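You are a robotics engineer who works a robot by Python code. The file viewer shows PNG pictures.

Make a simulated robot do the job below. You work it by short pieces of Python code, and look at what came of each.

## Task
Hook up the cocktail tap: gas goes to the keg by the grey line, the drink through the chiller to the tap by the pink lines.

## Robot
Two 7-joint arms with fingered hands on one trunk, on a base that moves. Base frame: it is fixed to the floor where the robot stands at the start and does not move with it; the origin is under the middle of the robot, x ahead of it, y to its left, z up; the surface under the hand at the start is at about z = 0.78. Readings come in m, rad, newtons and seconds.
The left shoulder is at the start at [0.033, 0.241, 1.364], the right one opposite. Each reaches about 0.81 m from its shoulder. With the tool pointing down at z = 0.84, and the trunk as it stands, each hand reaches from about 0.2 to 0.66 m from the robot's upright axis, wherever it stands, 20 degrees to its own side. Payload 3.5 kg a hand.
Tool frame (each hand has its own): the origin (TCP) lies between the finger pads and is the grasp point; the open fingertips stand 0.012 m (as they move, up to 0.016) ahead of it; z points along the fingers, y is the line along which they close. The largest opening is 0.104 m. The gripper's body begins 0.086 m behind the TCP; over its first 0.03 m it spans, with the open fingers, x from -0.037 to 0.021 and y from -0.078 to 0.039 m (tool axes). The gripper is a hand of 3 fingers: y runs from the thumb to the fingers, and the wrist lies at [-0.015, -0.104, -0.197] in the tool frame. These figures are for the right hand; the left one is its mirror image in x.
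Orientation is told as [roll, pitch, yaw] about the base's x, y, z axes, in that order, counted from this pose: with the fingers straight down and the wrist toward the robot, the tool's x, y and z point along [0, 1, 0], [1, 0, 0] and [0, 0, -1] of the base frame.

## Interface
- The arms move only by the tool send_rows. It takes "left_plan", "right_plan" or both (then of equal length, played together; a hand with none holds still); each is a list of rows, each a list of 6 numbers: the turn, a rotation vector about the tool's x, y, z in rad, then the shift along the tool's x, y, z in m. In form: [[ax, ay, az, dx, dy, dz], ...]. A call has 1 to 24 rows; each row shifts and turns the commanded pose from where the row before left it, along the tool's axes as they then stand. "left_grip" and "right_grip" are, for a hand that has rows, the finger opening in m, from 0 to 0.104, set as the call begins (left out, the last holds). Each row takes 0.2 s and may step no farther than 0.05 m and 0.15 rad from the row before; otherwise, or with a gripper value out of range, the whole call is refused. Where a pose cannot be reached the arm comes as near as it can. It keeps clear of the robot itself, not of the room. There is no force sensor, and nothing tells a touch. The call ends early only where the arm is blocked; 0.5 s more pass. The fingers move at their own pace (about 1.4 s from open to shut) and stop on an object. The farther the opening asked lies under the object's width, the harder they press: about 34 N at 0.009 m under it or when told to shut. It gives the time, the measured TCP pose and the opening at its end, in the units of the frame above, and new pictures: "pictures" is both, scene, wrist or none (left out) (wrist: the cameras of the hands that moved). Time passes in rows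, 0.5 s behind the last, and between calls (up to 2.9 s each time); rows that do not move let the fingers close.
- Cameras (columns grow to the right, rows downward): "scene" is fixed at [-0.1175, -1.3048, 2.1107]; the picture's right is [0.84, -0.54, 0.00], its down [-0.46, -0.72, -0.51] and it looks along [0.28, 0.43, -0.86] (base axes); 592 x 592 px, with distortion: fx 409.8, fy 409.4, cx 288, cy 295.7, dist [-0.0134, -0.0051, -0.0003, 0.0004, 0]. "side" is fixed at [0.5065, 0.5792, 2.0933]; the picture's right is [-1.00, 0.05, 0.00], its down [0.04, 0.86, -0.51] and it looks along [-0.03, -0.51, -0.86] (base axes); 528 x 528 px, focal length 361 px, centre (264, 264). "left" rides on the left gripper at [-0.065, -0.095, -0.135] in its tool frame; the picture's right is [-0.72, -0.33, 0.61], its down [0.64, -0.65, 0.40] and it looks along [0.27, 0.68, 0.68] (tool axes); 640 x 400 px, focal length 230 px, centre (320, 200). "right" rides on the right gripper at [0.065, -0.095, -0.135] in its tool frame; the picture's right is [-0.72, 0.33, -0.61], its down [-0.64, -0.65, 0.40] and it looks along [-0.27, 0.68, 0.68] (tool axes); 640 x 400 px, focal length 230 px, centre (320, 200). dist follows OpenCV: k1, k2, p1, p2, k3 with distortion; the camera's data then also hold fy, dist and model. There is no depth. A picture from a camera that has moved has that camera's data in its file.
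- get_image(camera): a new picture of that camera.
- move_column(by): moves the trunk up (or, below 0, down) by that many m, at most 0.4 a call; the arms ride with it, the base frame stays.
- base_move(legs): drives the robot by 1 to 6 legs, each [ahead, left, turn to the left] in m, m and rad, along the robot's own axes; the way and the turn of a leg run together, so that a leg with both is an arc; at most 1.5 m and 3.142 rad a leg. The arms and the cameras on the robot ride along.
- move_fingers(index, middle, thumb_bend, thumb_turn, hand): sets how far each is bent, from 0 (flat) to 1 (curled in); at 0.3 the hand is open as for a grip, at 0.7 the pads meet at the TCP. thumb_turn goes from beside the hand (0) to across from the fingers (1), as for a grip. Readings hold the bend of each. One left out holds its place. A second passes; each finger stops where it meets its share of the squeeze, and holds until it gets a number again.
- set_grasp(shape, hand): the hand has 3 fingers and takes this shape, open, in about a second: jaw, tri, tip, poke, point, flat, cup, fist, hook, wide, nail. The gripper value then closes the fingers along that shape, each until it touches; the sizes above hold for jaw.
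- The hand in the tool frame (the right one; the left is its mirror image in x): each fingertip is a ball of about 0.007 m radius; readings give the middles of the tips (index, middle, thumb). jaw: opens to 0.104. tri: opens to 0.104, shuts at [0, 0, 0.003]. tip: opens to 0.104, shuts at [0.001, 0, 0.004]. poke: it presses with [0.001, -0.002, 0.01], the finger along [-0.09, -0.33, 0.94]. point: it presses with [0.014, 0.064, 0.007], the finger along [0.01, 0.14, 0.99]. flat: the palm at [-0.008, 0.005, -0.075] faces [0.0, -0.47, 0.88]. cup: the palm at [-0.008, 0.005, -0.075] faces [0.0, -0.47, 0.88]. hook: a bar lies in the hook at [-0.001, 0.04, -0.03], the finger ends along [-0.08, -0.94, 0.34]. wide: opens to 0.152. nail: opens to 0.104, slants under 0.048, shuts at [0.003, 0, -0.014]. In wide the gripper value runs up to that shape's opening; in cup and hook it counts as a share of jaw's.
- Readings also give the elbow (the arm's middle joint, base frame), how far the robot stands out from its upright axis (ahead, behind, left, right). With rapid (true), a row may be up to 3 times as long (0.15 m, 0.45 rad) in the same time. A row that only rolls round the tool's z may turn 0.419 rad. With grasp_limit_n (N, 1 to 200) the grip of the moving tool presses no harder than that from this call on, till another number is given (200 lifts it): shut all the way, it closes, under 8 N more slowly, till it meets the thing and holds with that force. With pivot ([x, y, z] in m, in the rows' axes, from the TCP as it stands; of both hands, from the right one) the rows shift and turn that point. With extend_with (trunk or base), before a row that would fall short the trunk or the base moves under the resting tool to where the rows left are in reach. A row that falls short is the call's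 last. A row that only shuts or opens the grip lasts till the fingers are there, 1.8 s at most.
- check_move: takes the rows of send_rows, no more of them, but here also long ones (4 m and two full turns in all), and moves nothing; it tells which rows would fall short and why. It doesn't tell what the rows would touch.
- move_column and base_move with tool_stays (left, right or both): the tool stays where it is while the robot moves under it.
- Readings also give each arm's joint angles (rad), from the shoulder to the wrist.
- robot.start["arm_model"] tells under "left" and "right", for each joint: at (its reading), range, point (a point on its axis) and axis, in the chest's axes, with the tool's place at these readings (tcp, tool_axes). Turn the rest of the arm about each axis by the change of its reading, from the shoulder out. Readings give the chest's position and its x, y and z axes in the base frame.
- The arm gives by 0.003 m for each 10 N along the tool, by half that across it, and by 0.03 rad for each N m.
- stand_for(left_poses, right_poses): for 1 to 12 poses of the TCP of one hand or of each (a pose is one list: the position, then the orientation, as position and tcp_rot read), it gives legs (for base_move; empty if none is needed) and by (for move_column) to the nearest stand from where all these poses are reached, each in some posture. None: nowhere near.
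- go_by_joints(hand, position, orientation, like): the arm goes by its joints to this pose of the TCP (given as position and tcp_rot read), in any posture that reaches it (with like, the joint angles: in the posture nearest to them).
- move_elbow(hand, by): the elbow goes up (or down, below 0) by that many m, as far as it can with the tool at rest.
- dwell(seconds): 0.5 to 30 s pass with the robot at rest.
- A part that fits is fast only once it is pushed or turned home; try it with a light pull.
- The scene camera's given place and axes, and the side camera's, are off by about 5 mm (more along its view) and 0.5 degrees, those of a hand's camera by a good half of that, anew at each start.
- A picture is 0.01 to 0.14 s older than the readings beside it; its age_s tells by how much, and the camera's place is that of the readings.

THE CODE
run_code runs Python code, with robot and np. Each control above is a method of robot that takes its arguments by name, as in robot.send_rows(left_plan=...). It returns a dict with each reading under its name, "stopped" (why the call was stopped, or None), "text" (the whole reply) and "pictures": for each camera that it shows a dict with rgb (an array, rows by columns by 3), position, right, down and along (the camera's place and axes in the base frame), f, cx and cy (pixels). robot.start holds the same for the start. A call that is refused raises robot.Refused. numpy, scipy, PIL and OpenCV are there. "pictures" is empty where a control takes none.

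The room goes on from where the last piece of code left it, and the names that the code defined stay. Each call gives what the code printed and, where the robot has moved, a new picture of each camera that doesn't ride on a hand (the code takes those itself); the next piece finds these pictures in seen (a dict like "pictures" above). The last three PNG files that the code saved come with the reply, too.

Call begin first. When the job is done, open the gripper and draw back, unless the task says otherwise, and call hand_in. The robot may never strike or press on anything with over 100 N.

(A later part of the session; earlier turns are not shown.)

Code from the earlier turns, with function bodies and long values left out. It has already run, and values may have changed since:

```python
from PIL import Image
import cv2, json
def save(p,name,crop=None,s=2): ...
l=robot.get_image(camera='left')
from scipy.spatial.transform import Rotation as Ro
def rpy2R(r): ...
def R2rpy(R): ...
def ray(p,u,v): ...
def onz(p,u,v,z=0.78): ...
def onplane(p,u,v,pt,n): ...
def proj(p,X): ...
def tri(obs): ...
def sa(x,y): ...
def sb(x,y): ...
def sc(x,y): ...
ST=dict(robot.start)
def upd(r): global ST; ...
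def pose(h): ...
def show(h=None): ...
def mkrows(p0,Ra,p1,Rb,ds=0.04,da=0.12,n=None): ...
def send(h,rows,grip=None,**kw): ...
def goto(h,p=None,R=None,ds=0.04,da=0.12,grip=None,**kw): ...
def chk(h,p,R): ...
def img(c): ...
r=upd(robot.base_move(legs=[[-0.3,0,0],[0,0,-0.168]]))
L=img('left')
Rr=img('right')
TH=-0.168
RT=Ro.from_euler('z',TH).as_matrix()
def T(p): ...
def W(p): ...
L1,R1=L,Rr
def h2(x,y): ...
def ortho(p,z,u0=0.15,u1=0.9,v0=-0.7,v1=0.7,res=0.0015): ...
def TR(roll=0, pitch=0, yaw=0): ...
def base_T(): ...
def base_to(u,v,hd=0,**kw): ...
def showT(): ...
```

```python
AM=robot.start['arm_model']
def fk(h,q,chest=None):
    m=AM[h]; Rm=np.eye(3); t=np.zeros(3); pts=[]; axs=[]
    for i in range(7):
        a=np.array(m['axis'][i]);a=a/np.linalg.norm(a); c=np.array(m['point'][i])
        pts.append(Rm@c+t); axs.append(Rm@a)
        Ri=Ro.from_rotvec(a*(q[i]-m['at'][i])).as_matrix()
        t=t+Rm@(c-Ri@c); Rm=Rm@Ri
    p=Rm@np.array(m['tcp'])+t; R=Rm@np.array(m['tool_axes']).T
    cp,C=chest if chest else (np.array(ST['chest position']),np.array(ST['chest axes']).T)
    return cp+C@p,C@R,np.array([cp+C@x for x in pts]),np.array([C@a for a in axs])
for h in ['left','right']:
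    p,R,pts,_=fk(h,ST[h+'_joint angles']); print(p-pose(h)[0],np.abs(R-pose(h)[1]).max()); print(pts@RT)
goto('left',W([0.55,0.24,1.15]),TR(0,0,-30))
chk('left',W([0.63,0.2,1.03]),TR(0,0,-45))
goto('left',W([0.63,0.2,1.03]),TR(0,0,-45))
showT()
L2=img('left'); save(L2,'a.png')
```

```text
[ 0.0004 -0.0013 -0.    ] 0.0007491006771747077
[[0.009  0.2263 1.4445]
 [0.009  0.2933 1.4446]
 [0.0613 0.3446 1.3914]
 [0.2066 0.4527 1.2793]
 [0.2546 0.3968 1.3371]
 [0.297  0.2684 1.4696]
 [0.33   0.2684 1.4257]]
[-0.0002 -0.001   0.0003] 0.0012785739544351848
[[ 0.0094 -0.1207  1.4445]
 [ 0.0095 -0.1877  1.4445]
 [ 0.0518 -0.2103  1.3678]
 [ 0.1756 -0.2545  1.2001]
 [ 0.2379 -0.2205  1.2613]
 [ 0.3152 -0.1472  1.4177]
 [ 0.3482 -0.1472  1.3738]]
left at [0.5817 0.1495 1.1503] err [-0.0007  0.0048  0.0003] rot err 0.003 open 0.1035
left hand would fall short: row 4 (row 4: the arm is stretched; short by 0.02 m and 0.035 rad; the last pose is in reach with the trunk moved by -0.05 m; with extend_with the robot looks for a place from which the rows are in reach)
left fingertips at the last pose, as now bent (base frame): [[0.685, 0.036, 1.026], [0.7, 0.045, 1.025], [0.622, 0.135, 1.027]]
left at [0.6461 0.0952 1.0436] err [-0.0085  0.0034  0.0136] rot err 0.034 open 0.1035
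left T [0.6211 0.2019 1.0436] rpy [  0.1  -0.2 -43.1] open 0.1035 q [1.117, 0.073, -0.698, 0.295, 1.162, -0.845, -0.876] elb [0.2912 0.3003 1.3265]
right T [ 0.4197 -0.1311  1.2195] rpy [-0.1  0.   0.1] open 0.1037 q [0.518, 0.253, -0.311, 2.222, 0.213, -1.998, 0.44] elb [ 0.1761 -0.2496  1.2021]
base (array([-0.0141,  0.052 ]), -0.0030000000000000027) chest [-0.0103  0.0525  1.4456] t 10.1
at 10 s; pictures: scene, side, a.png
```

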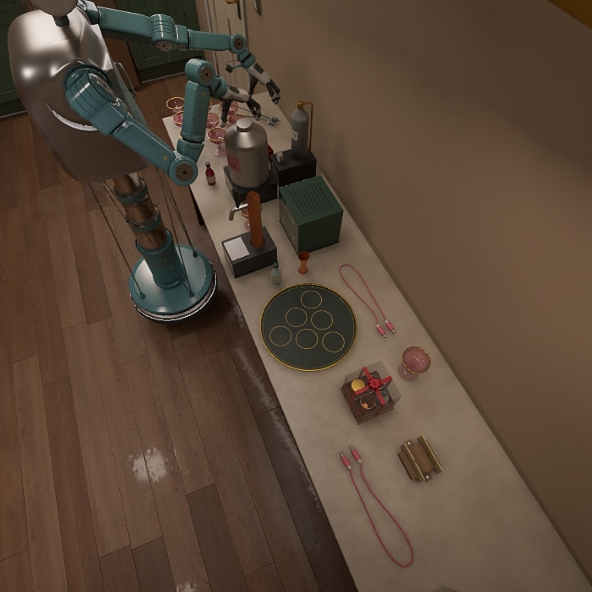

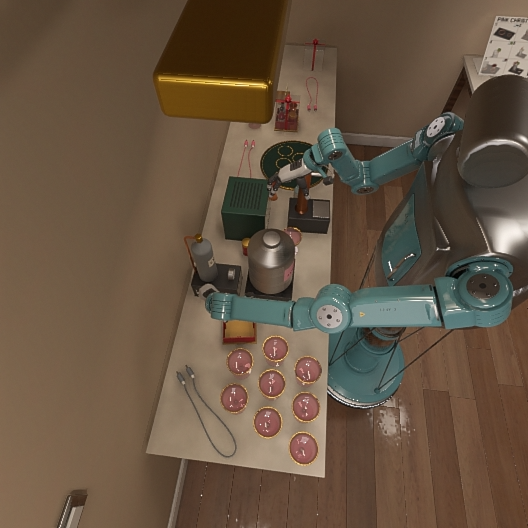

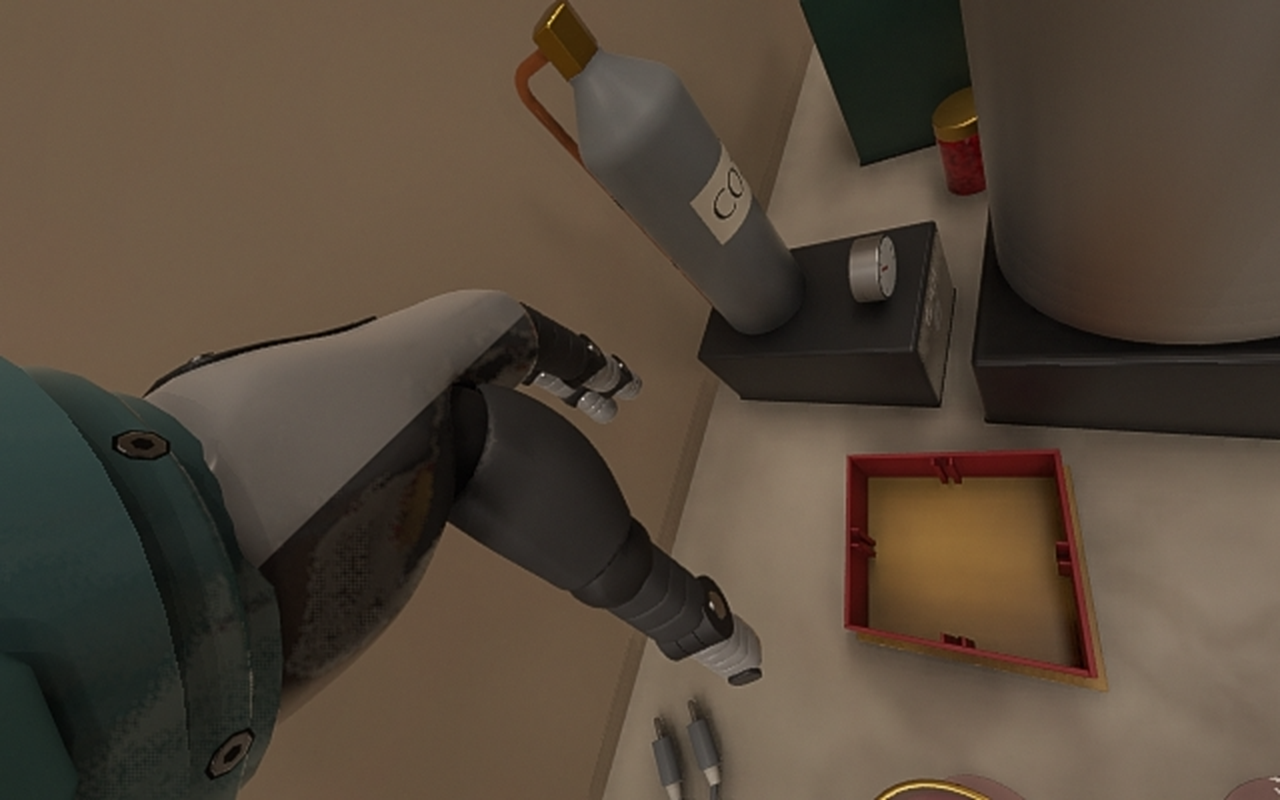

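```python
def hp(p,x,y,z): return T(onz(p,*h2(x,y),z))
for n,(x,y,z) in dict(gas_fl_b=(941,406,.78),gas_bl_b=(741,399,.78),gas_fr_b=(955,289,.78),gas_fl_t=(918,350,.88),gas_fr_t=(934,222,.88),gas_bl_t=(698,357,.88),keg_bl_b=(986,421,.78),keg_bl_t=(973,363,.88),box_br=(847,455,.82),box_bl=(845,628,.82),box_fr=(1059,450,.82),box_fl=(1097,677,.82),boxbase_fl=(1108,690,.78),boxbase_fr=(1070,466,.78),chil_bl=(861,165,.78),wall=(700,420,.78)).items(): print(n,hp(L2,x,y,z))
goto('left',W([0.58,0.36,1.05]),TR(0,-20,-30))
showT()
L3=img('left'); save(L3,'a.png')
```

```text
gas_fl_b [0.5833 0.0512 0.78  ]
gas_bl_b [0.7646 0.052  0.78  ]
gas_fr_b [ 0.5847 -0.0589  0.78  ]
gas_fl_t [0.5806 0.0551 0.88  ]
gas_fr_t [ 0.5832 -0.0473  0.88  ]
gas_bl_t [0.7546 0.0547 0.88  ]
keg_bl_b [0.5537 0.0619 0.78  ]
keg_bl_t [0.5509 0.0652 0.88  ]
box_br [0.6328 0.1124 0.82  ]
box_bl [0.6131 0.2331 0.82  ]
box_fr [0.5121 0.0941 0.82  ]
box_fl [0.493  0.2137 0.82  ]
boxbase_fl [0.487  0.2179 0.78  ]
boxbase_fr [0.5069 0.0905 0.78  ]
chil_bl [ 0.6911 -0.2403  0.78  ]
wall [0.8091 0.0793 0.78  ]
left at [0.6348 0.2584 1.0474] err [ 0.0028  0.0005 -0.0026] rot err 0.009 open 0.1035
left T [0.5827 0.3609 1.0474] rpy [  0.2 -19.7 -30.4] open 0.1035 q [0.597, 0.597, -0.464, 1.073, 1.395, -0.663, -0.829] elb [0.1711 0.4523 1.2432]
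right T [ 0.4199 -0.1316  1.2193] rpy [-0.1  0.   0.1] open 0.1037 q [0.522, 0.251, -0.311, 2.222, 0.215, -2.002, 0.44] elb [ 0.1761 -0.2551  1.1994]
base (array([-0.014,  0.052]), -0.0030000000000000027) chest [-0.0101  0.0528  1.443 ] t 11.7
at 12 s; pictures: scene, side, a.png
```

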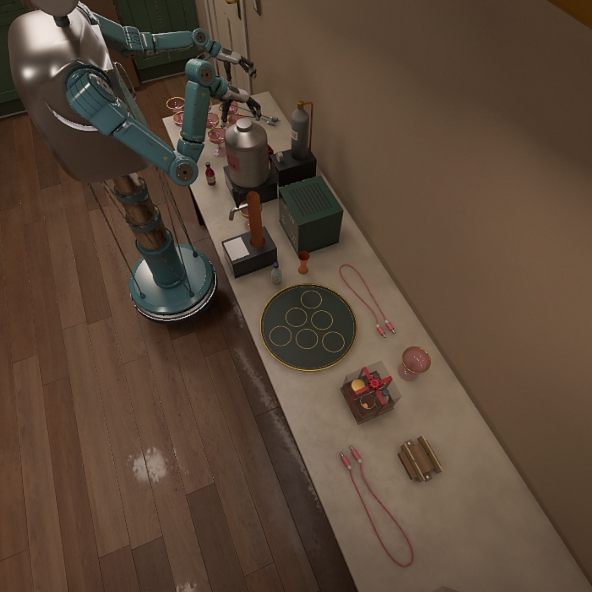

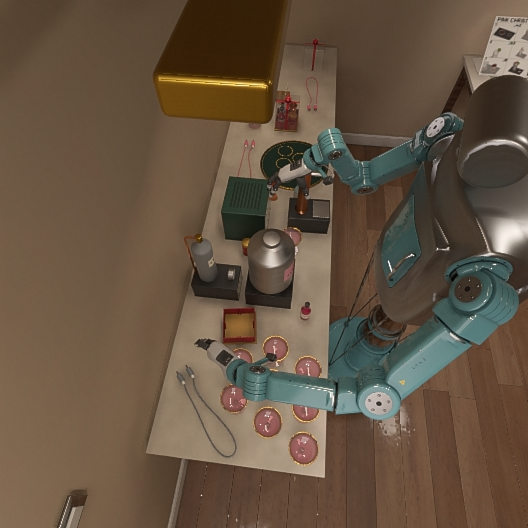

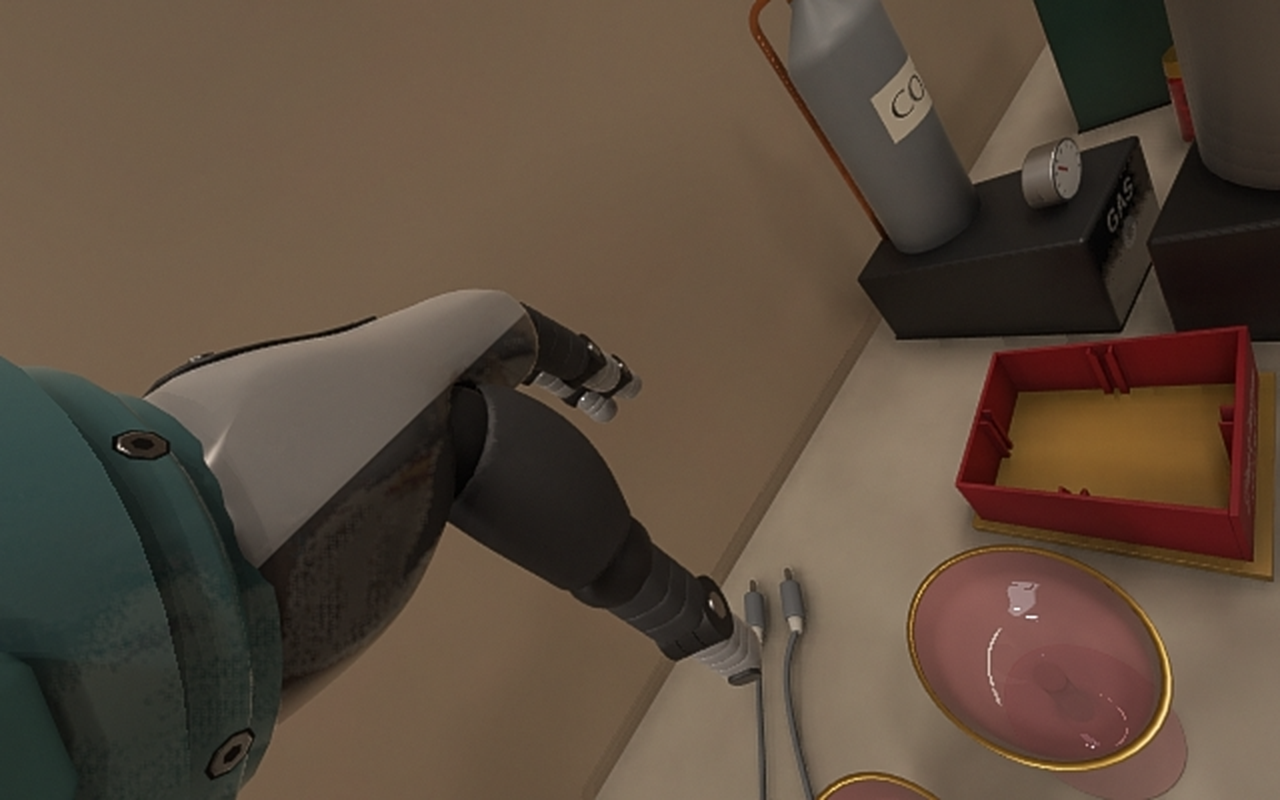

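```python
goto('left',W([0.48,0.27,1.2]),TR(0,-10,-10))
base_to(-0.42,0.0)
COL=[]
def colrec():
    (u,v),h=base_T(); c=T(ST['chest position']); C=np.array(ST['chest axes'])
    COL.append((c[2],c[0]-u,np.arcsin(-C[0][2]))); print('chest z,du,pitch',np.round(COL[-1],4),ST['trunk travel left (down, up)'],ST['stands out'])
colrec()
for k in range(5):
    upd(robot.move_column(by=-0.08)); colrec(); showT()
```

```text
left at [0.5215 0.1835 1.1973] err [ 0.0031 -0.0024 -0.0027] rot err 0.006 open 0.1035
base (array([-0.4191, -0.0008]), 0.0040000000000000036) None
chest z,du,pitch [1.4428 0.0086 0.0155] [-0.538, 0.217] [0.574, 0.24, 0.487, 0.37]
chest z,du,pitch [1.3641 0.016  0.0352] [-0.458, 0.297] [0.572, 0.24, 0.477, 0.382]
left T [0.0796 0.2152 1.1195] rpy [ -0.5 -10.1  -9.7] open 0.1035 q [0.531, 0.609, -0.414, 2.094, 0.489, -1.449, 0.487] elb [-0.2437  0.4052  1.1538]
right T [ 0.0195 -0.1846  1.1413] rpy [ 0.  -0.1  0.3] open 0.1037 q [0.539, 0.288, -0.333, 2.253, 0.244, -2.007, 0.485] elb [-0.2191 -0.3135  1.1195]
base (array([-0.4208, -0.0032]), 0.0040000000000000036) chest [-0.4048 -0.0013  1.3641] t 17.5
chest z,du,pitch [1.2841 0.0305 0.0732] [-0.378, 0.377] [0.572, 0.24, 0.473, 0.412]
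left T [0.0795 0.2158 1.0393] rpy [ -0.3 -10.1  -9.8] open 0.1035 q [0.522, 0.59, -0.368, 2.152, 0.475, -1.489, 0.469] elb [-0.2399  0.3993  1.0632]
right T [ 0.0186 -0.1838  1.0609] rpy [ 0.  -0.1  0.3] open 0.1037 q [0.595, 0.386, -0.398, 2.307, 0.333, -2.011, 0.611] elb [-0.2067 -0.3453  1.0489]
base (array([-0.4209, -0.0032]), 0.0040000000000000036) chest [-0.3903 -0.0009  1.2841] t 19.1
chest z,du,pitch [1.2031 0.0491 0.1295] [-0.298, 0.457] [0.572, 0.24, 0.472, 0.444]
left T [0.0784 0.2153 0.961 ] rpy [ -0.3 -10.1  -9.8] open 0.1035 q [0.522, 0.59, -0.33, 2.234, 0.463, -1.531, 0.473] elb [-0.2306  0.401   0.9744]
right T [ 0.018  -0.1833  0.9805] rpy [ 0.  -0.1  0.3] open 0.1037 q [0.675, 0.496, -0.476, 2.388, 0.428, -2.012, 0.759] elb [-0.1871 -0.3725  0.9824]
base (array([-0.4209, -0.0032]), 0.0040000000000000036) chest [-0.3718 -0.0008  1.2031] t 20.7
chest z,du,pitch [1.1236 0.0753 0.2036] [-0.218, 0.537] [0.572, 0.24, 0.475, 0.474]
left T [0.0808 0.2168 0.8801] rpy [ -0.3 -10.2  -9.6] open 0.1035 q [0.525, 0.6, -0.295, 2.337, 0.454, -1.571, 0.492] elb [-0.2195  0.4032  0.8887]
right T [ 0.019  -0.1836  0.9008] rpy [ 0.  -0.1  0.3] open 0.1037 q [0.782, 0.607, -0.565, 2.485, 0.513, -2.012, 0.922] elb [-0.1641 -0.4016  0.9191]
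base (array([-0.4209, -0.0032]), 0.0040000000000000036) chest [-0.3456 -0.0005  1.1236] t 22.2
chest z,du,pitch [1.0455 0.107  0.295 ] [-0.138, 0.617] [0.572, 0.24, 0.48, 0.482]
left T [0.0803 0.2163 0.7996] rpy [ -0.3 -10.3  -9.7] open 0.1035 q [0.529, 0.62, -0.257, 2.456, 0.443, -1.604, 0.518] elb [-0.2066  0.4075  0.8004]
right T [ 0.0277 -0.1832  0.7966] rpy [0.  3.8 0.1] open 0.1037 q [0.817, 0.641, -0.595, 2.508, 0.536, -2.004, 0.969] elb [-0.1481 -0.4059  0.836 ]
base (array([-0.4209, -0.0032]), 0.0040000000000000036) chest [-0.3138 -0.0005  1.0455] t 23.8
at 24 s; pictures: scene, side
```

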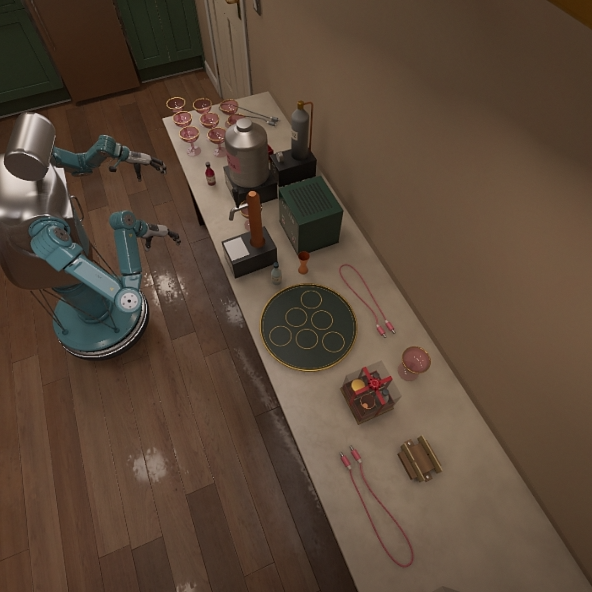

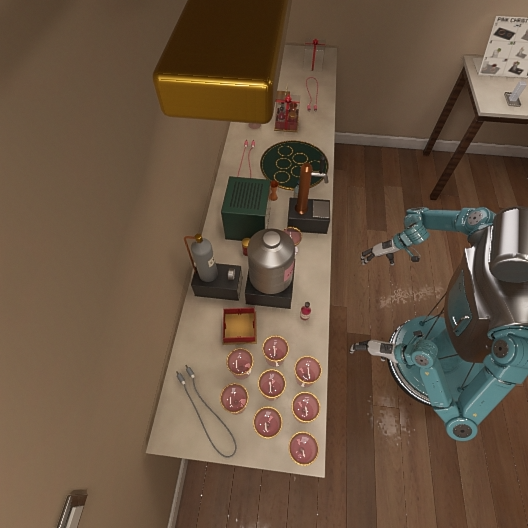

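```python
from scipy.optimize import least_squares
upd(robot.move_column(by=0.24)); 
CAM={}
for h in ['left','right']:
    p=img(h); t,R=pose(h)
    CAM[h]=(R.T@(p['position']-t), R.T@np.stack([p['right'],p['down'],p['along']],1)); print(CAM[h])
def campic(h,t,R):
    c,Rc=CAM[h]; M=R@Rc
    return dict(position=t+R@c,right=M[:,0],down=M[:,1],along=M[:,2],f=229.8,cx=320,cy=200)
COLa=np.array(sorted(COL))
def chest_at(u,v,z,hd=0):
    du=np.interp(z,COLa[:,0],COLa[:,1]); pt=np.interp(z,COLa[:,0],COLa[:,2])
    Rz=Ro.from_euler('z',np.radians(hd)).as_matrix()
    return W(np.array([u,v,z])+Rz@[du,0,0]), RT@Rz@Ro.from_euler('y',pt).as_matrix()
def ik(h,p,R,q0=None,chest=None,mg=0.05,w=0.003):
    rng=np.array(AM[h]['range']); lo=rng[:,0]+mg; hi=rng[:,1]-mg
    if q0 is None: q0=ST[h+'_joint angles']
    q0=np.clip(np.array(q0,float),lo+1e-4,hi-1e-4)
    def f(q):
        a,B,_,_=fk(h,q,chest)
        return np.r_[a-p,0.25*Ro.from_matrix(B.T@R).as_rotvec(),w*(q-q0)]
    s=least_squares(f,q0,bounds=(lo,hi),xtol=1e-5,ftol=1e-6)
    return s.x,np.linalg.norm(s.fun[:6])
def look_R(h,campos,target,Rnom,px=None):
    c,Rc=CAM[h]
    if px is None: px=(430,170) if h=='left' else (210,170)
    d=Rc@np.array([(px[0]-320)/229.8,(px[1]-200)/229.8,1]); d/=np.linalg.norm(d)
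    w=np.array(target)-np.array(campos); w/=np.linalg.norm(w)
    a=Rnom@d; ax=np.cross(a,w); an=np.arctan2(np.linalg.norm(ax),a@w)
    R=Ro.from_rotvec(ax/np.linalg.norm(ax)*an).as_matrix()@Rnom
    return np.array(campos)-R@c,R
showT()
tp=W([0.03,-0.05,0.95])
chk('right',tp,TR(0,0,90))
pl,Rl=look_R('left',W([-0.10,0.10,1.0]),tp,TR(0,-40,-30),px=(480,170))
print(T(pl),np.degrees(R2rpy(RT.T@Rl))); print(ik('left',pl,Rl)); chk('left',pl,Rl)
```

```text
(array([-0.0657, -0.0937, -0.135 ]), array([[-0.7196,  0.6391,  0.2714],
       [-0.3237, -0.6545,  0.6833],
       [ 0.6143,  0.4038,  0.6779]]))
(array([ 0.0652, -0.093 , -0.1349]), array([[-0.718 , -0.6426, -0.2676],
       [ 0.3292, -0.6522,  0.6829],
       [-0.6134,  0.4022,  0.6798]]))
left T [0.0796 0.2165 1.0384] rpy [ -0.3 -10.1  -9.8] open 0.1035 q [0.513, 0.564, -0.344, 2.154, 0.463, -1.506, 0.443] elb [-0.2369  0.3929  1.0576]
right T [ 0.0259 -0.1844  1.0343] rpy [0.  3.8 0.1] open 0.1037 q [0.668, 0.524, -0.538, 2.215, 0.482, -1.902, 0.764] elb [-0.1976 -0.3777  1.0701]
base (array([-0.4208, -0.0033]), 0.0040000000000000036) chest [-0.3912 -0.0003  1.282 ] t 27.4
every row is in reach
right fingertips at the last pose, as now bent (base frame): [[0.026, 0.004, 0.948], [0.043, 0.002, 0.947], [0.013, -0.112, 0.949]]
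[0.0716 0.0654 0.9737] [ -4.4579 -47.1308 -29.7257]
(array([ 0.1359,  0.4306, -0.5309,  1.9545,  0.2373, -0.2994,  0.2226]), np.float64(9.799459246667163e-05))
every row is in reach
left fingertips at the last pose, as now bent (base frame): [[0.111, 0.021, 1.015], [0.123, 0.032, 1.014], [0.053, 0.076, 0.929]]
at 27 s; pictures: scene, side
```

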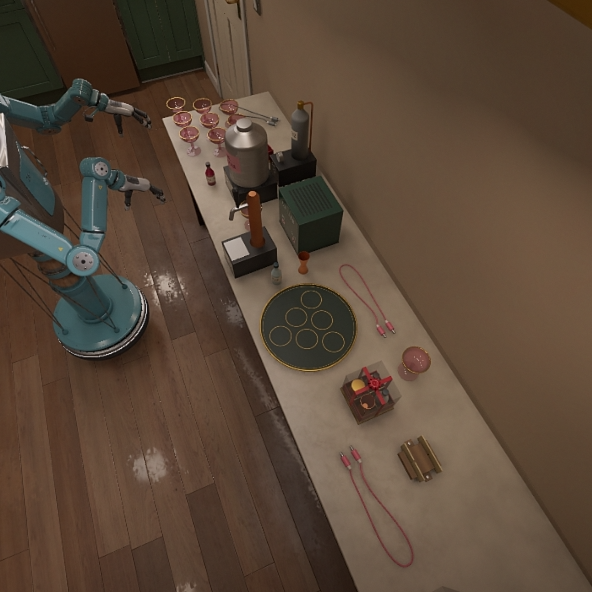

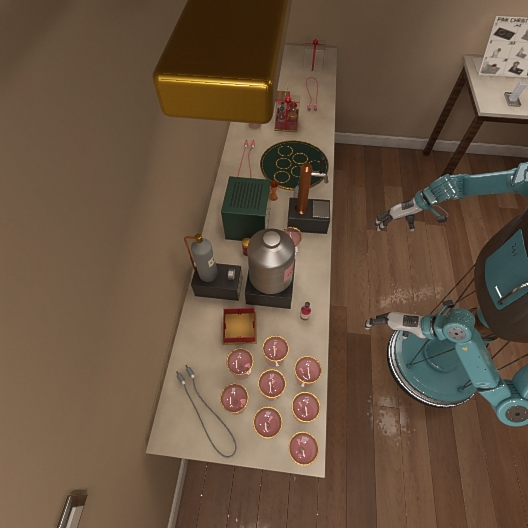

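```python
goto('right',tp,TR(0,0,90),grip=0.016)
goto('left',pl,Rl,grip=0.016)
showT()
print(ST['right_fingertips'],ST['right_bend'])
La=img('left'); save(La,'a.png'); save(La,'b.png',(380,40,600,240),5); Ra=img('right'); save(Ra,'c.png')
```

```text
right at [ 0.0251 -0.0543  0.9527] err [0.0039 0.     0.0027] rot err 0.011 open 0.0162
left at [0.0819 0.0519 0.9747] err [ 0.0004 -0.0006  0.001 ] rot err 0.004 open 0.0163
left T [0.0721 0.0649 0.9747] rpy [ -4.6 -47.1 -29.5] open 0.0163 q [0.136, 0.429, -0.532, 1.958, 0.218, -0.305, 0.243] elb [-0.3301  0.3509  1.0001]
right T [ 0.0338 -0.0497  0.9528] rpy [ 0.3  0.2 90.1] open 0.0162 q [0.826, 0.37, -0.784, 1.59, 1.23, -1.421, -0.756] elb [-0.1573 -0.3287  1.0838]
base (array([-0.4208, -0.0033]), 0.0040000000000000036) chest [-0.391  -0.0003  1.2821] t 32.6
[[0.0063, 0.0154, 0.0034], [-0.0111, 0.0157, 0.0037], [0.0003, -0.0161, 0.0034]] [0.64, 0.64, 0.63, 1.0]
at 33 s; pictures: scene, side, a.png, b.png, c.png
```

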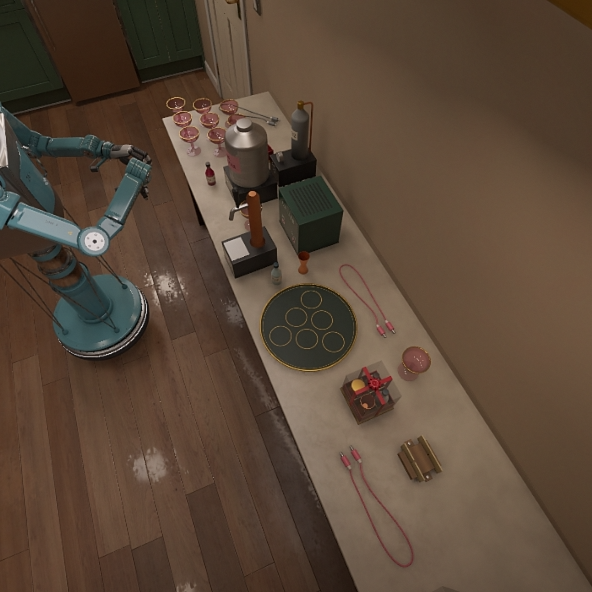

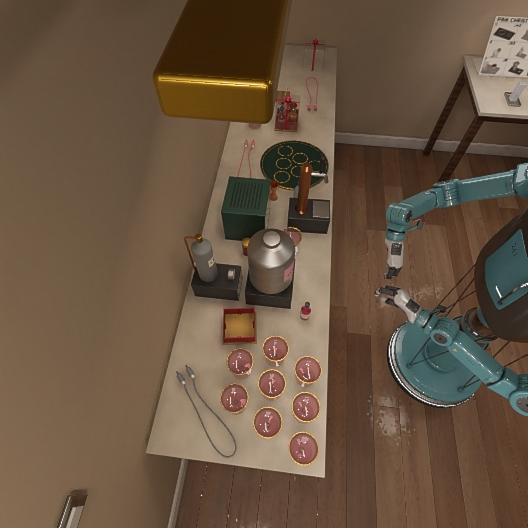

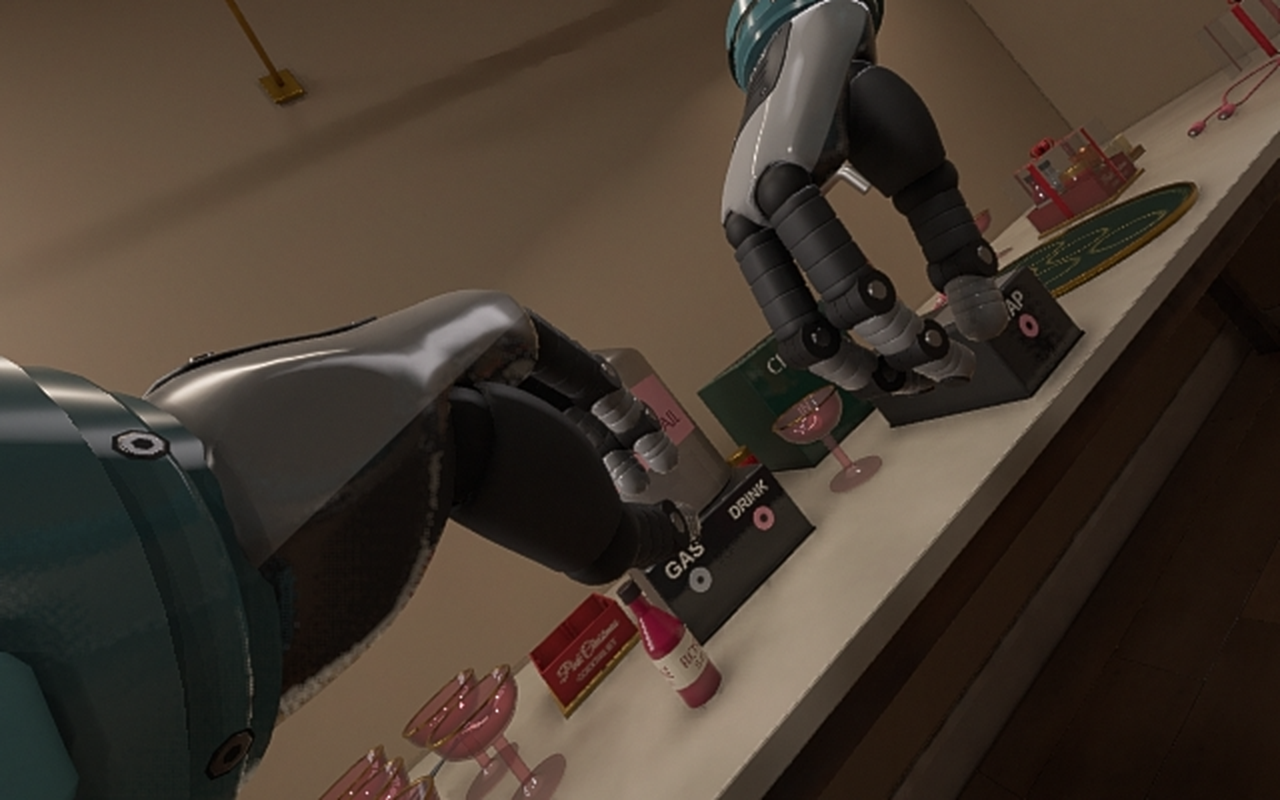

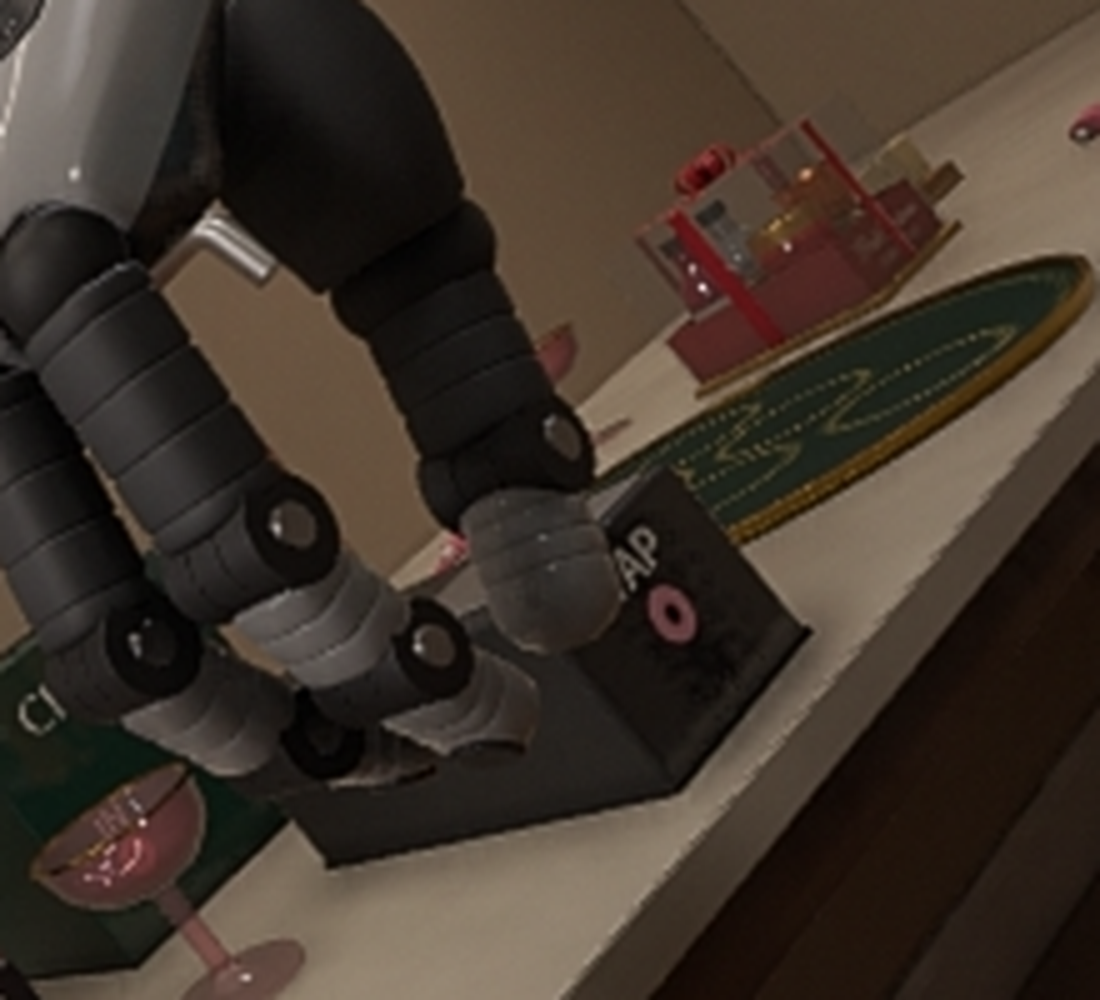

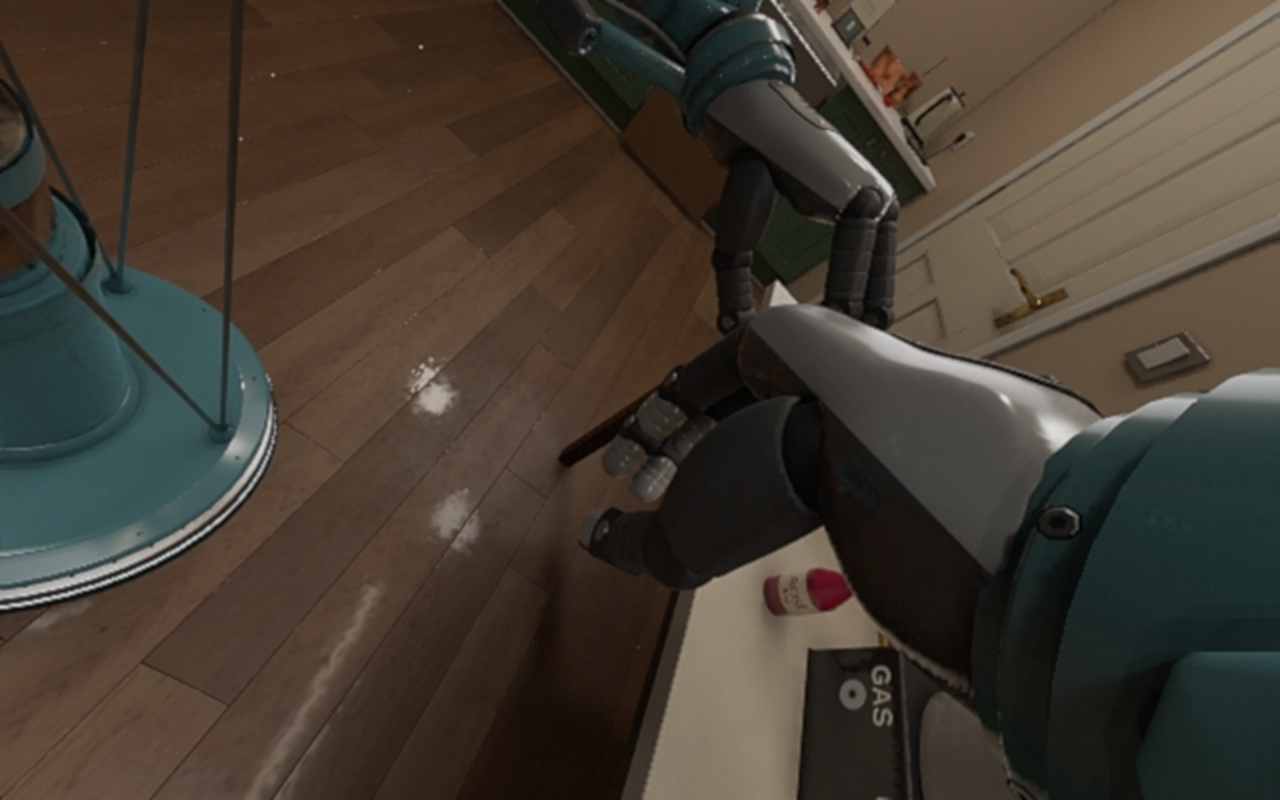

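```python
OB={}
def box(n,u0,u1,v0,v1,z1,z0=0.78,yaw=0): OB[n]=('b',np.array([(u0+u1)/2,(v0+v1)/2,(z0+z1)/2]),np.array([(u1-u0)/2,(v1-v0)/2,(z1-z0)/2]),np.radians(yaw))
def cyl(n,u,v,r,z1,z0=0.78): OB[n]=('c',np.array([u,v,(z0+z1)/2]),r,(z1-z0)/2)
box('table',0.22,0.80,-2.4,0.625,0.78,0.72); box('wall',0.81,1.0,-3,3,2.5,0)
box('kegb',0.372,0.554,-0.113,0.062,0.88); cyl('keg',0.463,-0.026,0.083,1.08); cyl('kegn',0.463,-0.026,0.05,1.125)
box('gasb',0.584,0.764,-0.058,0.052,0.88); cyl('gas',0.695,-0.003,0.036,1.14); cyl('gauge',0.615,-0.003,0.022,0.92); cyl('pipe',0.745,-0.003,0.008,1.13)
box('chil',0.506,0.69,-0.425,-0.24,0.97)
box('tapb',0.237,0.417,-0.425,-0.314,0.88); cyl('tower',0.367,-0.368,0.023,1.135); box('spout',0.265,0.36,-0.38,-0.355,1.2,1.03)
cyl('glassM',0.39,-0.21,0.045,0.9); cyl('glassR',0.665,-1.01,0.045,0.9)
cyl('bottle',0.312,0.086,0.02,0.895); cyl('jar',0.556,-0.176,0.021,0.876); cyl('jigger',0.505,-0.495,0.022,0.87); cyl('sbottle',0.39,-0.50,0.017,0.885)
box('rbox',0.497,0.625,0.10,0.225,0.823,yaw=9); box('gift',0.42,0.56,-1.11,-0.97,0.92); cyl('tray',0.425,-0.72,0.18,0.795); box('rib',0.48,0.6,-1.33,-1.21,0.83)
for i,(x,y) in enumerate([(240,362),(275,349),(308,370),(272,384),(234,398),(306,407),(267,423),(304,448)]):
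    g=T(onz(seen['side'],x,y,0.895)); cyl('g%d'%i,g[0],g[1],0.046,0.9); print(g)
def sdf(o,X):
    d=X-o[1]
    if o[0]=='b':
        c,s=np.cos(o[3]),np.sin(o[3]); d=np.stack([c*d[:,0]+s*d[:,1],-s*d[:,0]+c*d[:,1],d[:,2]],1)
        q=np.abs(d)-o[2]
    else: q=np.stack([np.hypot(d[:,0],d[:,1])-o[2],np.abs(d[:,2])-o[3]],1)
    return np.linalg.norm(np.maximum(q,0),axis=1)+np.minimum(q.max(1),0)
def caps(a,b,r0,r1=None,n=None):
    a,b=np.array(a,float),np.array(b,float); r1=r0 if r1 is None else r1
    n=n or max(2,int(np.linalg.norm(b-a)/(0.6*min(r0,r1)))+1)
    t=np.linspace(0,1,n)[:,None]; return np.hstack([a+t*(b-a),r0+t*(r1-r0)])
def hand_sph(h,op=0.016):
    e=(op-0.016)/2; k=e/0.044
    s=[]
    for xt,xm in((0.0063,0.013),(-0.011,-0.017)):
        tip=[xt,0.0155+e,0.0035]; dip=[(xt*3+xm)/4,0.029+e*0.75,-0.009-0.006*k]; pip=[(xt+xm)/2,0.04+e*0.5,-0.032-0.004*k]; mcp=[xm,0.03,-0.078]
        s+= [caps(tip,dip,0.007,0.009),caps(dip,pip,0.009,0.0105),caps(pip,mcp,0.0105,0.0115)]
    tip=[0,-0.016-e,0.0034]; ip=[0,-0.033-e*0.6,-0.017-0.005*k]; mp=[0,-0.041-e*0.25,-0.05]; cm=[0,-0.04,-0.1]
    s+=[caps(tip,ip,0.0075,0.011),caps(ip,mp,0.011,0.013),caps(mp,cm,0.016,0.022)]
    s+=[caps([0.003,0.02,-0.09],[-0.003,-0.06,-0.15],0.018,0.028),caps([-0.018,0.02,-0.09],[-0.02,-0.06,-0.15],0.018,0.028)]
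    s+=[caps([-0.015,-0.072,-0.158],[-0.015,-0.104,-0.197],0.04,0.045)]
    s+=[caps([0.068,-0.1,-0.14],[0.02,-0.11,-0.18],0.025,0.02)]
    s=np.vstack(s)
    if h=='left': s[:,0]*=-1
    return s
def hand_w(h,p,R,op=0.016):
    s=hand_sph(h,op); return np.hstack([s[:,:3]@R.T+p,s[:,3:]])
def arm_w(h,q,chest=None):
    _,_,pts,_=fk(h,q,chest)
    return np.vstack([caps(pts[1],pts[3],0.065,0.06),caps(pts[3],pts[5],0.06,0.045),caps(pts[5],pts[6],0.048,0.045)])
def clear(S,skip=(),k=3):
    X=S[:,:3]@RT; out=[]
    for n,o in OB.items():
        if n in skip: continue
        out.append((round(float((sdf(o,X)-S[:,3]).min()),4),n))
    return sorted(out)[:k]
def pair(A,B):
    d=np.linalg.norm(A[:,None,:3]-B[None,:,:3],axis=2)-A[:,None,3]-B[None,:,3]; return float(d.min())
def other(h): return 'left' if h=='right' else 'right'
def body_now(h): return np.vstack([hand_w(h,*pose(h),ST[h+'_opening']),arm_w(h,ST[h+'_joint angles'])])
def sim(h,p,R,op=None,skip=(),start=None,verbose=True,chest=None,oth=True):
    op=ST[h+'_opening'] if op is None else op
    if start is None: p0,Ra=pose(h); q=np.array(ST[h+'_joint angles'])
    else: p0,Ra,q=start
    rv=Ro.from_matrix(Ra.T@R).as_rotvec(); n=max(2,int(np.linalg.norm(p-p0)/0.03),int(np.linalg.norm(rv)/0.15))
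    worst={};E=0;O=body_now(other(h));po=9
    for t in np.linspace(0,1,n+1)[1:]:
        pp=p0+t*(p-p0);RR=Ra@Ro.from_rotvec(rv*t).as_matrix()
        q,e=ik(h,pp,RR,q,chest,mg=0.005);E=max(E,e)
        Hs=hand_w(h,pp,RR,op);As=arm_w(h,q,chest)
        for d,nm in clear(Hs,skip): worst['h:'+nm]=min(worst.get('h:'+nm,9),d)
        for d,nm in clear(As,skip): worst['a:'+nm]=min(worst.get('a:'+nm,9),d)
        if oth: po=min(po,pair(np.vstack([Hs,As]),O))
    w=sorted((d,n) for n,d in worst.items())[:4]
    if verbose: print('sim',h,'ikerr %.4f'%E,w,'other %.3f'%po,'q',q.round(2))
    return E,w[0][0],po,q
def overlay(p,S,name,crop=None,s=2):
    im=cv2.resize(p['rgb'],None,fx=s,fy=s,interpolation=cv2.INTER_CUBIC)
    for x in S:
        dd=(x[:3]-p['position'])@p['along']
        if dd<0.02: continue
        uv=(proj(p,x[:3])+0.5)*s-0.5; cv2.circle(im,(int(uv[0]),int(uv[1])),int(x[3]*p['f']/dd*s),(0,255,0),1)
    if crop: im=im[int(crop[1]*s):int(crop[3]*s),int(crop[0]*s):int(crop[2]*s)]
    Image.fromarray(im).save(name)
overlay(La,hand_w('right',*pose('right')),'a.png',(330,0,560,230),4)
overlay(Ra,hand_w('left',*pose('left')),'b.png',(240,0,480,200),4)
overlay(seen['side'],np.vstack([body_now('left'),body_now('right')]),'c.png',(340,140,528,440),3)
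```

```text
[0.521  0.3286 0.895 ]
[0.4097 0.2712 0.895 ]
[0.2948 0.3289 0.895 ]
[0.4078 0.3871 0.895 ]
[0.5228 0.4438 0.895 ]
[0.2949 0.4444 0.895 ]
[0.4109 0.5043 0.895 ]
[0.2944 0.5596 0.895 ]
at 33 s; pictures: a.png, b.png, c.png
```

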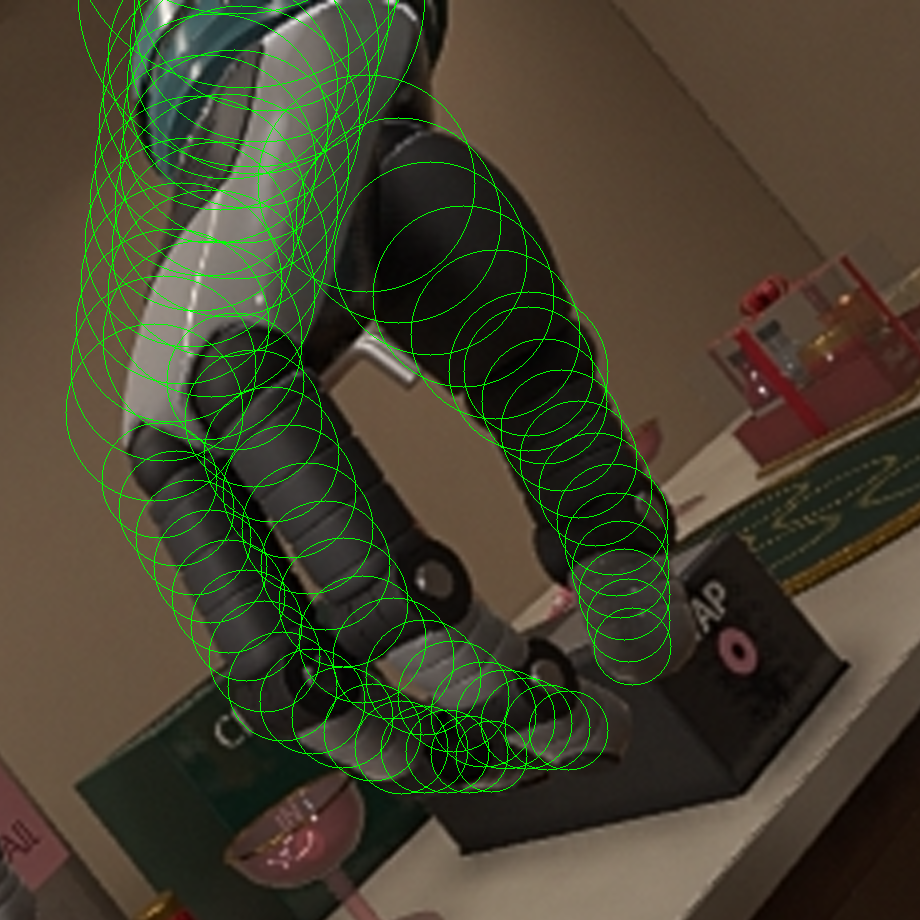

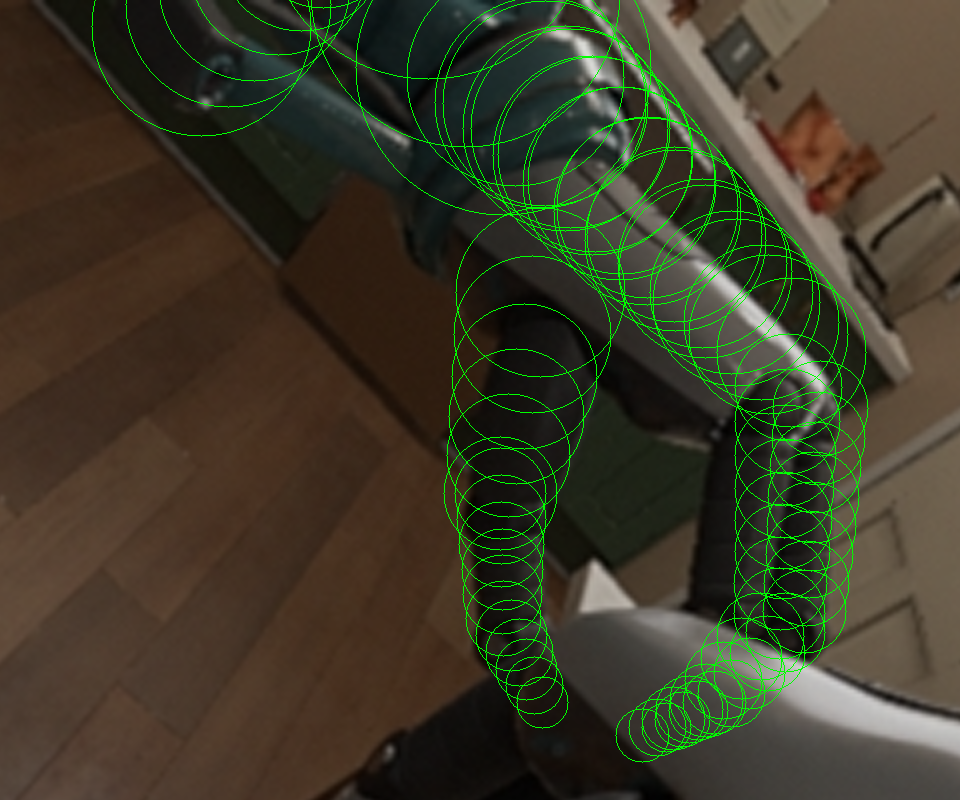

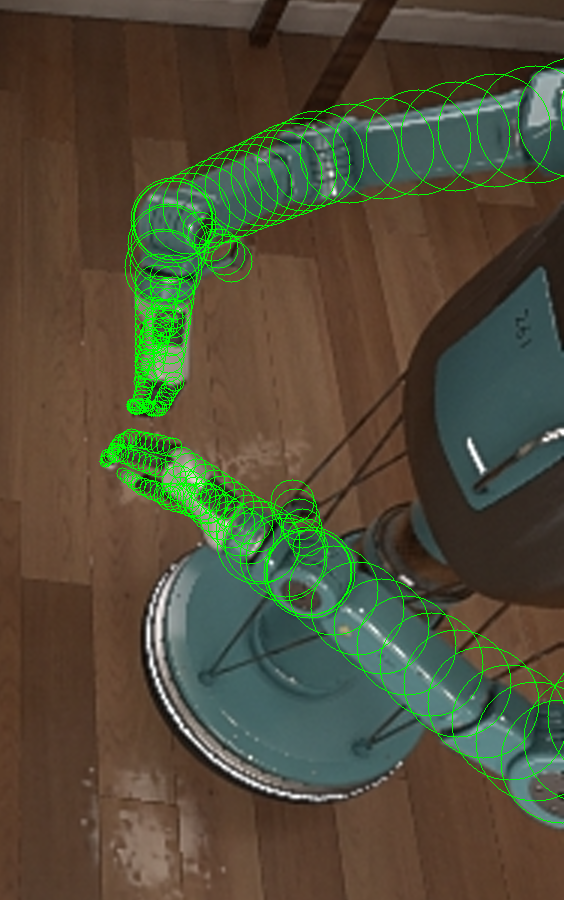

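```python
goto('left',W([0.02,0.25,1.05]),TR(0,-30,-10))
goto('right',W([-0.02,-0.38,1.05]),TR(0,-20,10))
base_to(-0.36,-0.27)
PORT=dict(kgas=[0.372,0.022,0.83],kdrink=[0.371,-0.073,0.83],cin=[0.504,-0.281,0.83],cout=[0.504,-0.385,0.83],tap=[0.237,-0.369,0.83])
CAL=[]
def shot(h):
    p=img(h); p['tool']=pose(h); p['h']=h; p['q']=ST[h+'_joint angles']; return p
rs=np.random.RandomState(1)
def calib_views(h,n,vr):
    sg=1 if h=='left' else -1; k=0; tries=0
    while k<n and tries<200:
        tries+=1
        cp=W([rs.uniform(-0.05,0.14),rs.uniform(*vr),rs.uniform(0.9,1.08)])
        tg=W([0.33,rs.uniform(-0.33,-0.08),0.83])
        px=(320+sg*rs.uniform(40,150),rs.uniform(90,220))
        Rn=TR(rs.uniform(-40,40),rs.uniform(-60,-20),-sg*rs.uniform(0,60))
        p,R=look_R(h,cp,tg,Rn,px)
        if clear(hand_w(h,p,R))[0][0]<0.05: continue
        E,c,po,q=sim(h,p,R,verbose=False)
        if E>0.002 or c<0.045 or po<0.06: continue
        goto(h,p,R); upd(robot.dwell(seconds=0.5)); CAL.append(shot(h)); k+=1
calib_views('left',9,(-0.3,0.1))
def sheet(ps,name,cols=3,s=0.7):
    ims=[cv2.resize(p['rgb'],None,fx=s,fy=s,interpolation=cv2.INTER_AREA) for p in ps]
    while len(ims)%cols: ims.append(np.zeros_like(ims[0]))
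    Image.fromarray(np.vstack([np.hstack(ims[i:i+cols]) for i in range(0,len(ims),cols)])).save(name)
sheet(CAL,'a.png')
```

```text
left at [0.0603 0.241  1.0455] err [-0.0012 -0.0021 -0.0045] rot err 0.007 open 0.0177
right at [-0.0844 -0.3687  1.0457] err [-0.0011  0.0026 -0.0043] rot err 0.007 open 0.0162
base (array([-0.3541, -0.2647]), -0.00799999999999998) None
left at [ 0.1895 -0.1089  0.9638] err [-0.0033  0.0016  0.0023] rot err 0.004 open 0.0177
left at [ 0.0814 -0.1237  0.985 ] err [ 0.0003 -0.0011 -0.0033] rot err 0.008 open 0.0177
left at [ 0.0856 -0.2228  0.9938] err [ 0.0026 -0.0007  0.0029] rot err 0.004 open 0.0177
left at [0.1991 0.0077 0.8801] err [0.0007 0.0006 0.0006] rot err 0.004 open 0.0177
left at [ 0.1497 -0.2298  0.9319] err [-0.0005  0.0031  0.0007] rot err 0.007 open 0.0177
left at [ 0.1313 -0.1964  0.9585] err [ 0.0003 -0.0016  0.0013] rot err 0.010 open 0.0177
left at [ 0.1535 -0.0169  0.9574] err [ 0.0013 -0.0019 -0.0017] rot err 0.012 open 0.0177
left at [ 0.2332 -0.0716  0.9459] err [-0.0002 -0.0003 -0.0025] rot err 0.004 open 0.0177
left at [0.1523 0.0557 0.9277] err [0.001  0.0003 0.0021] rot err 0.008 open 0.0177
at 60 s; pictures: scene, side, a.png
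```

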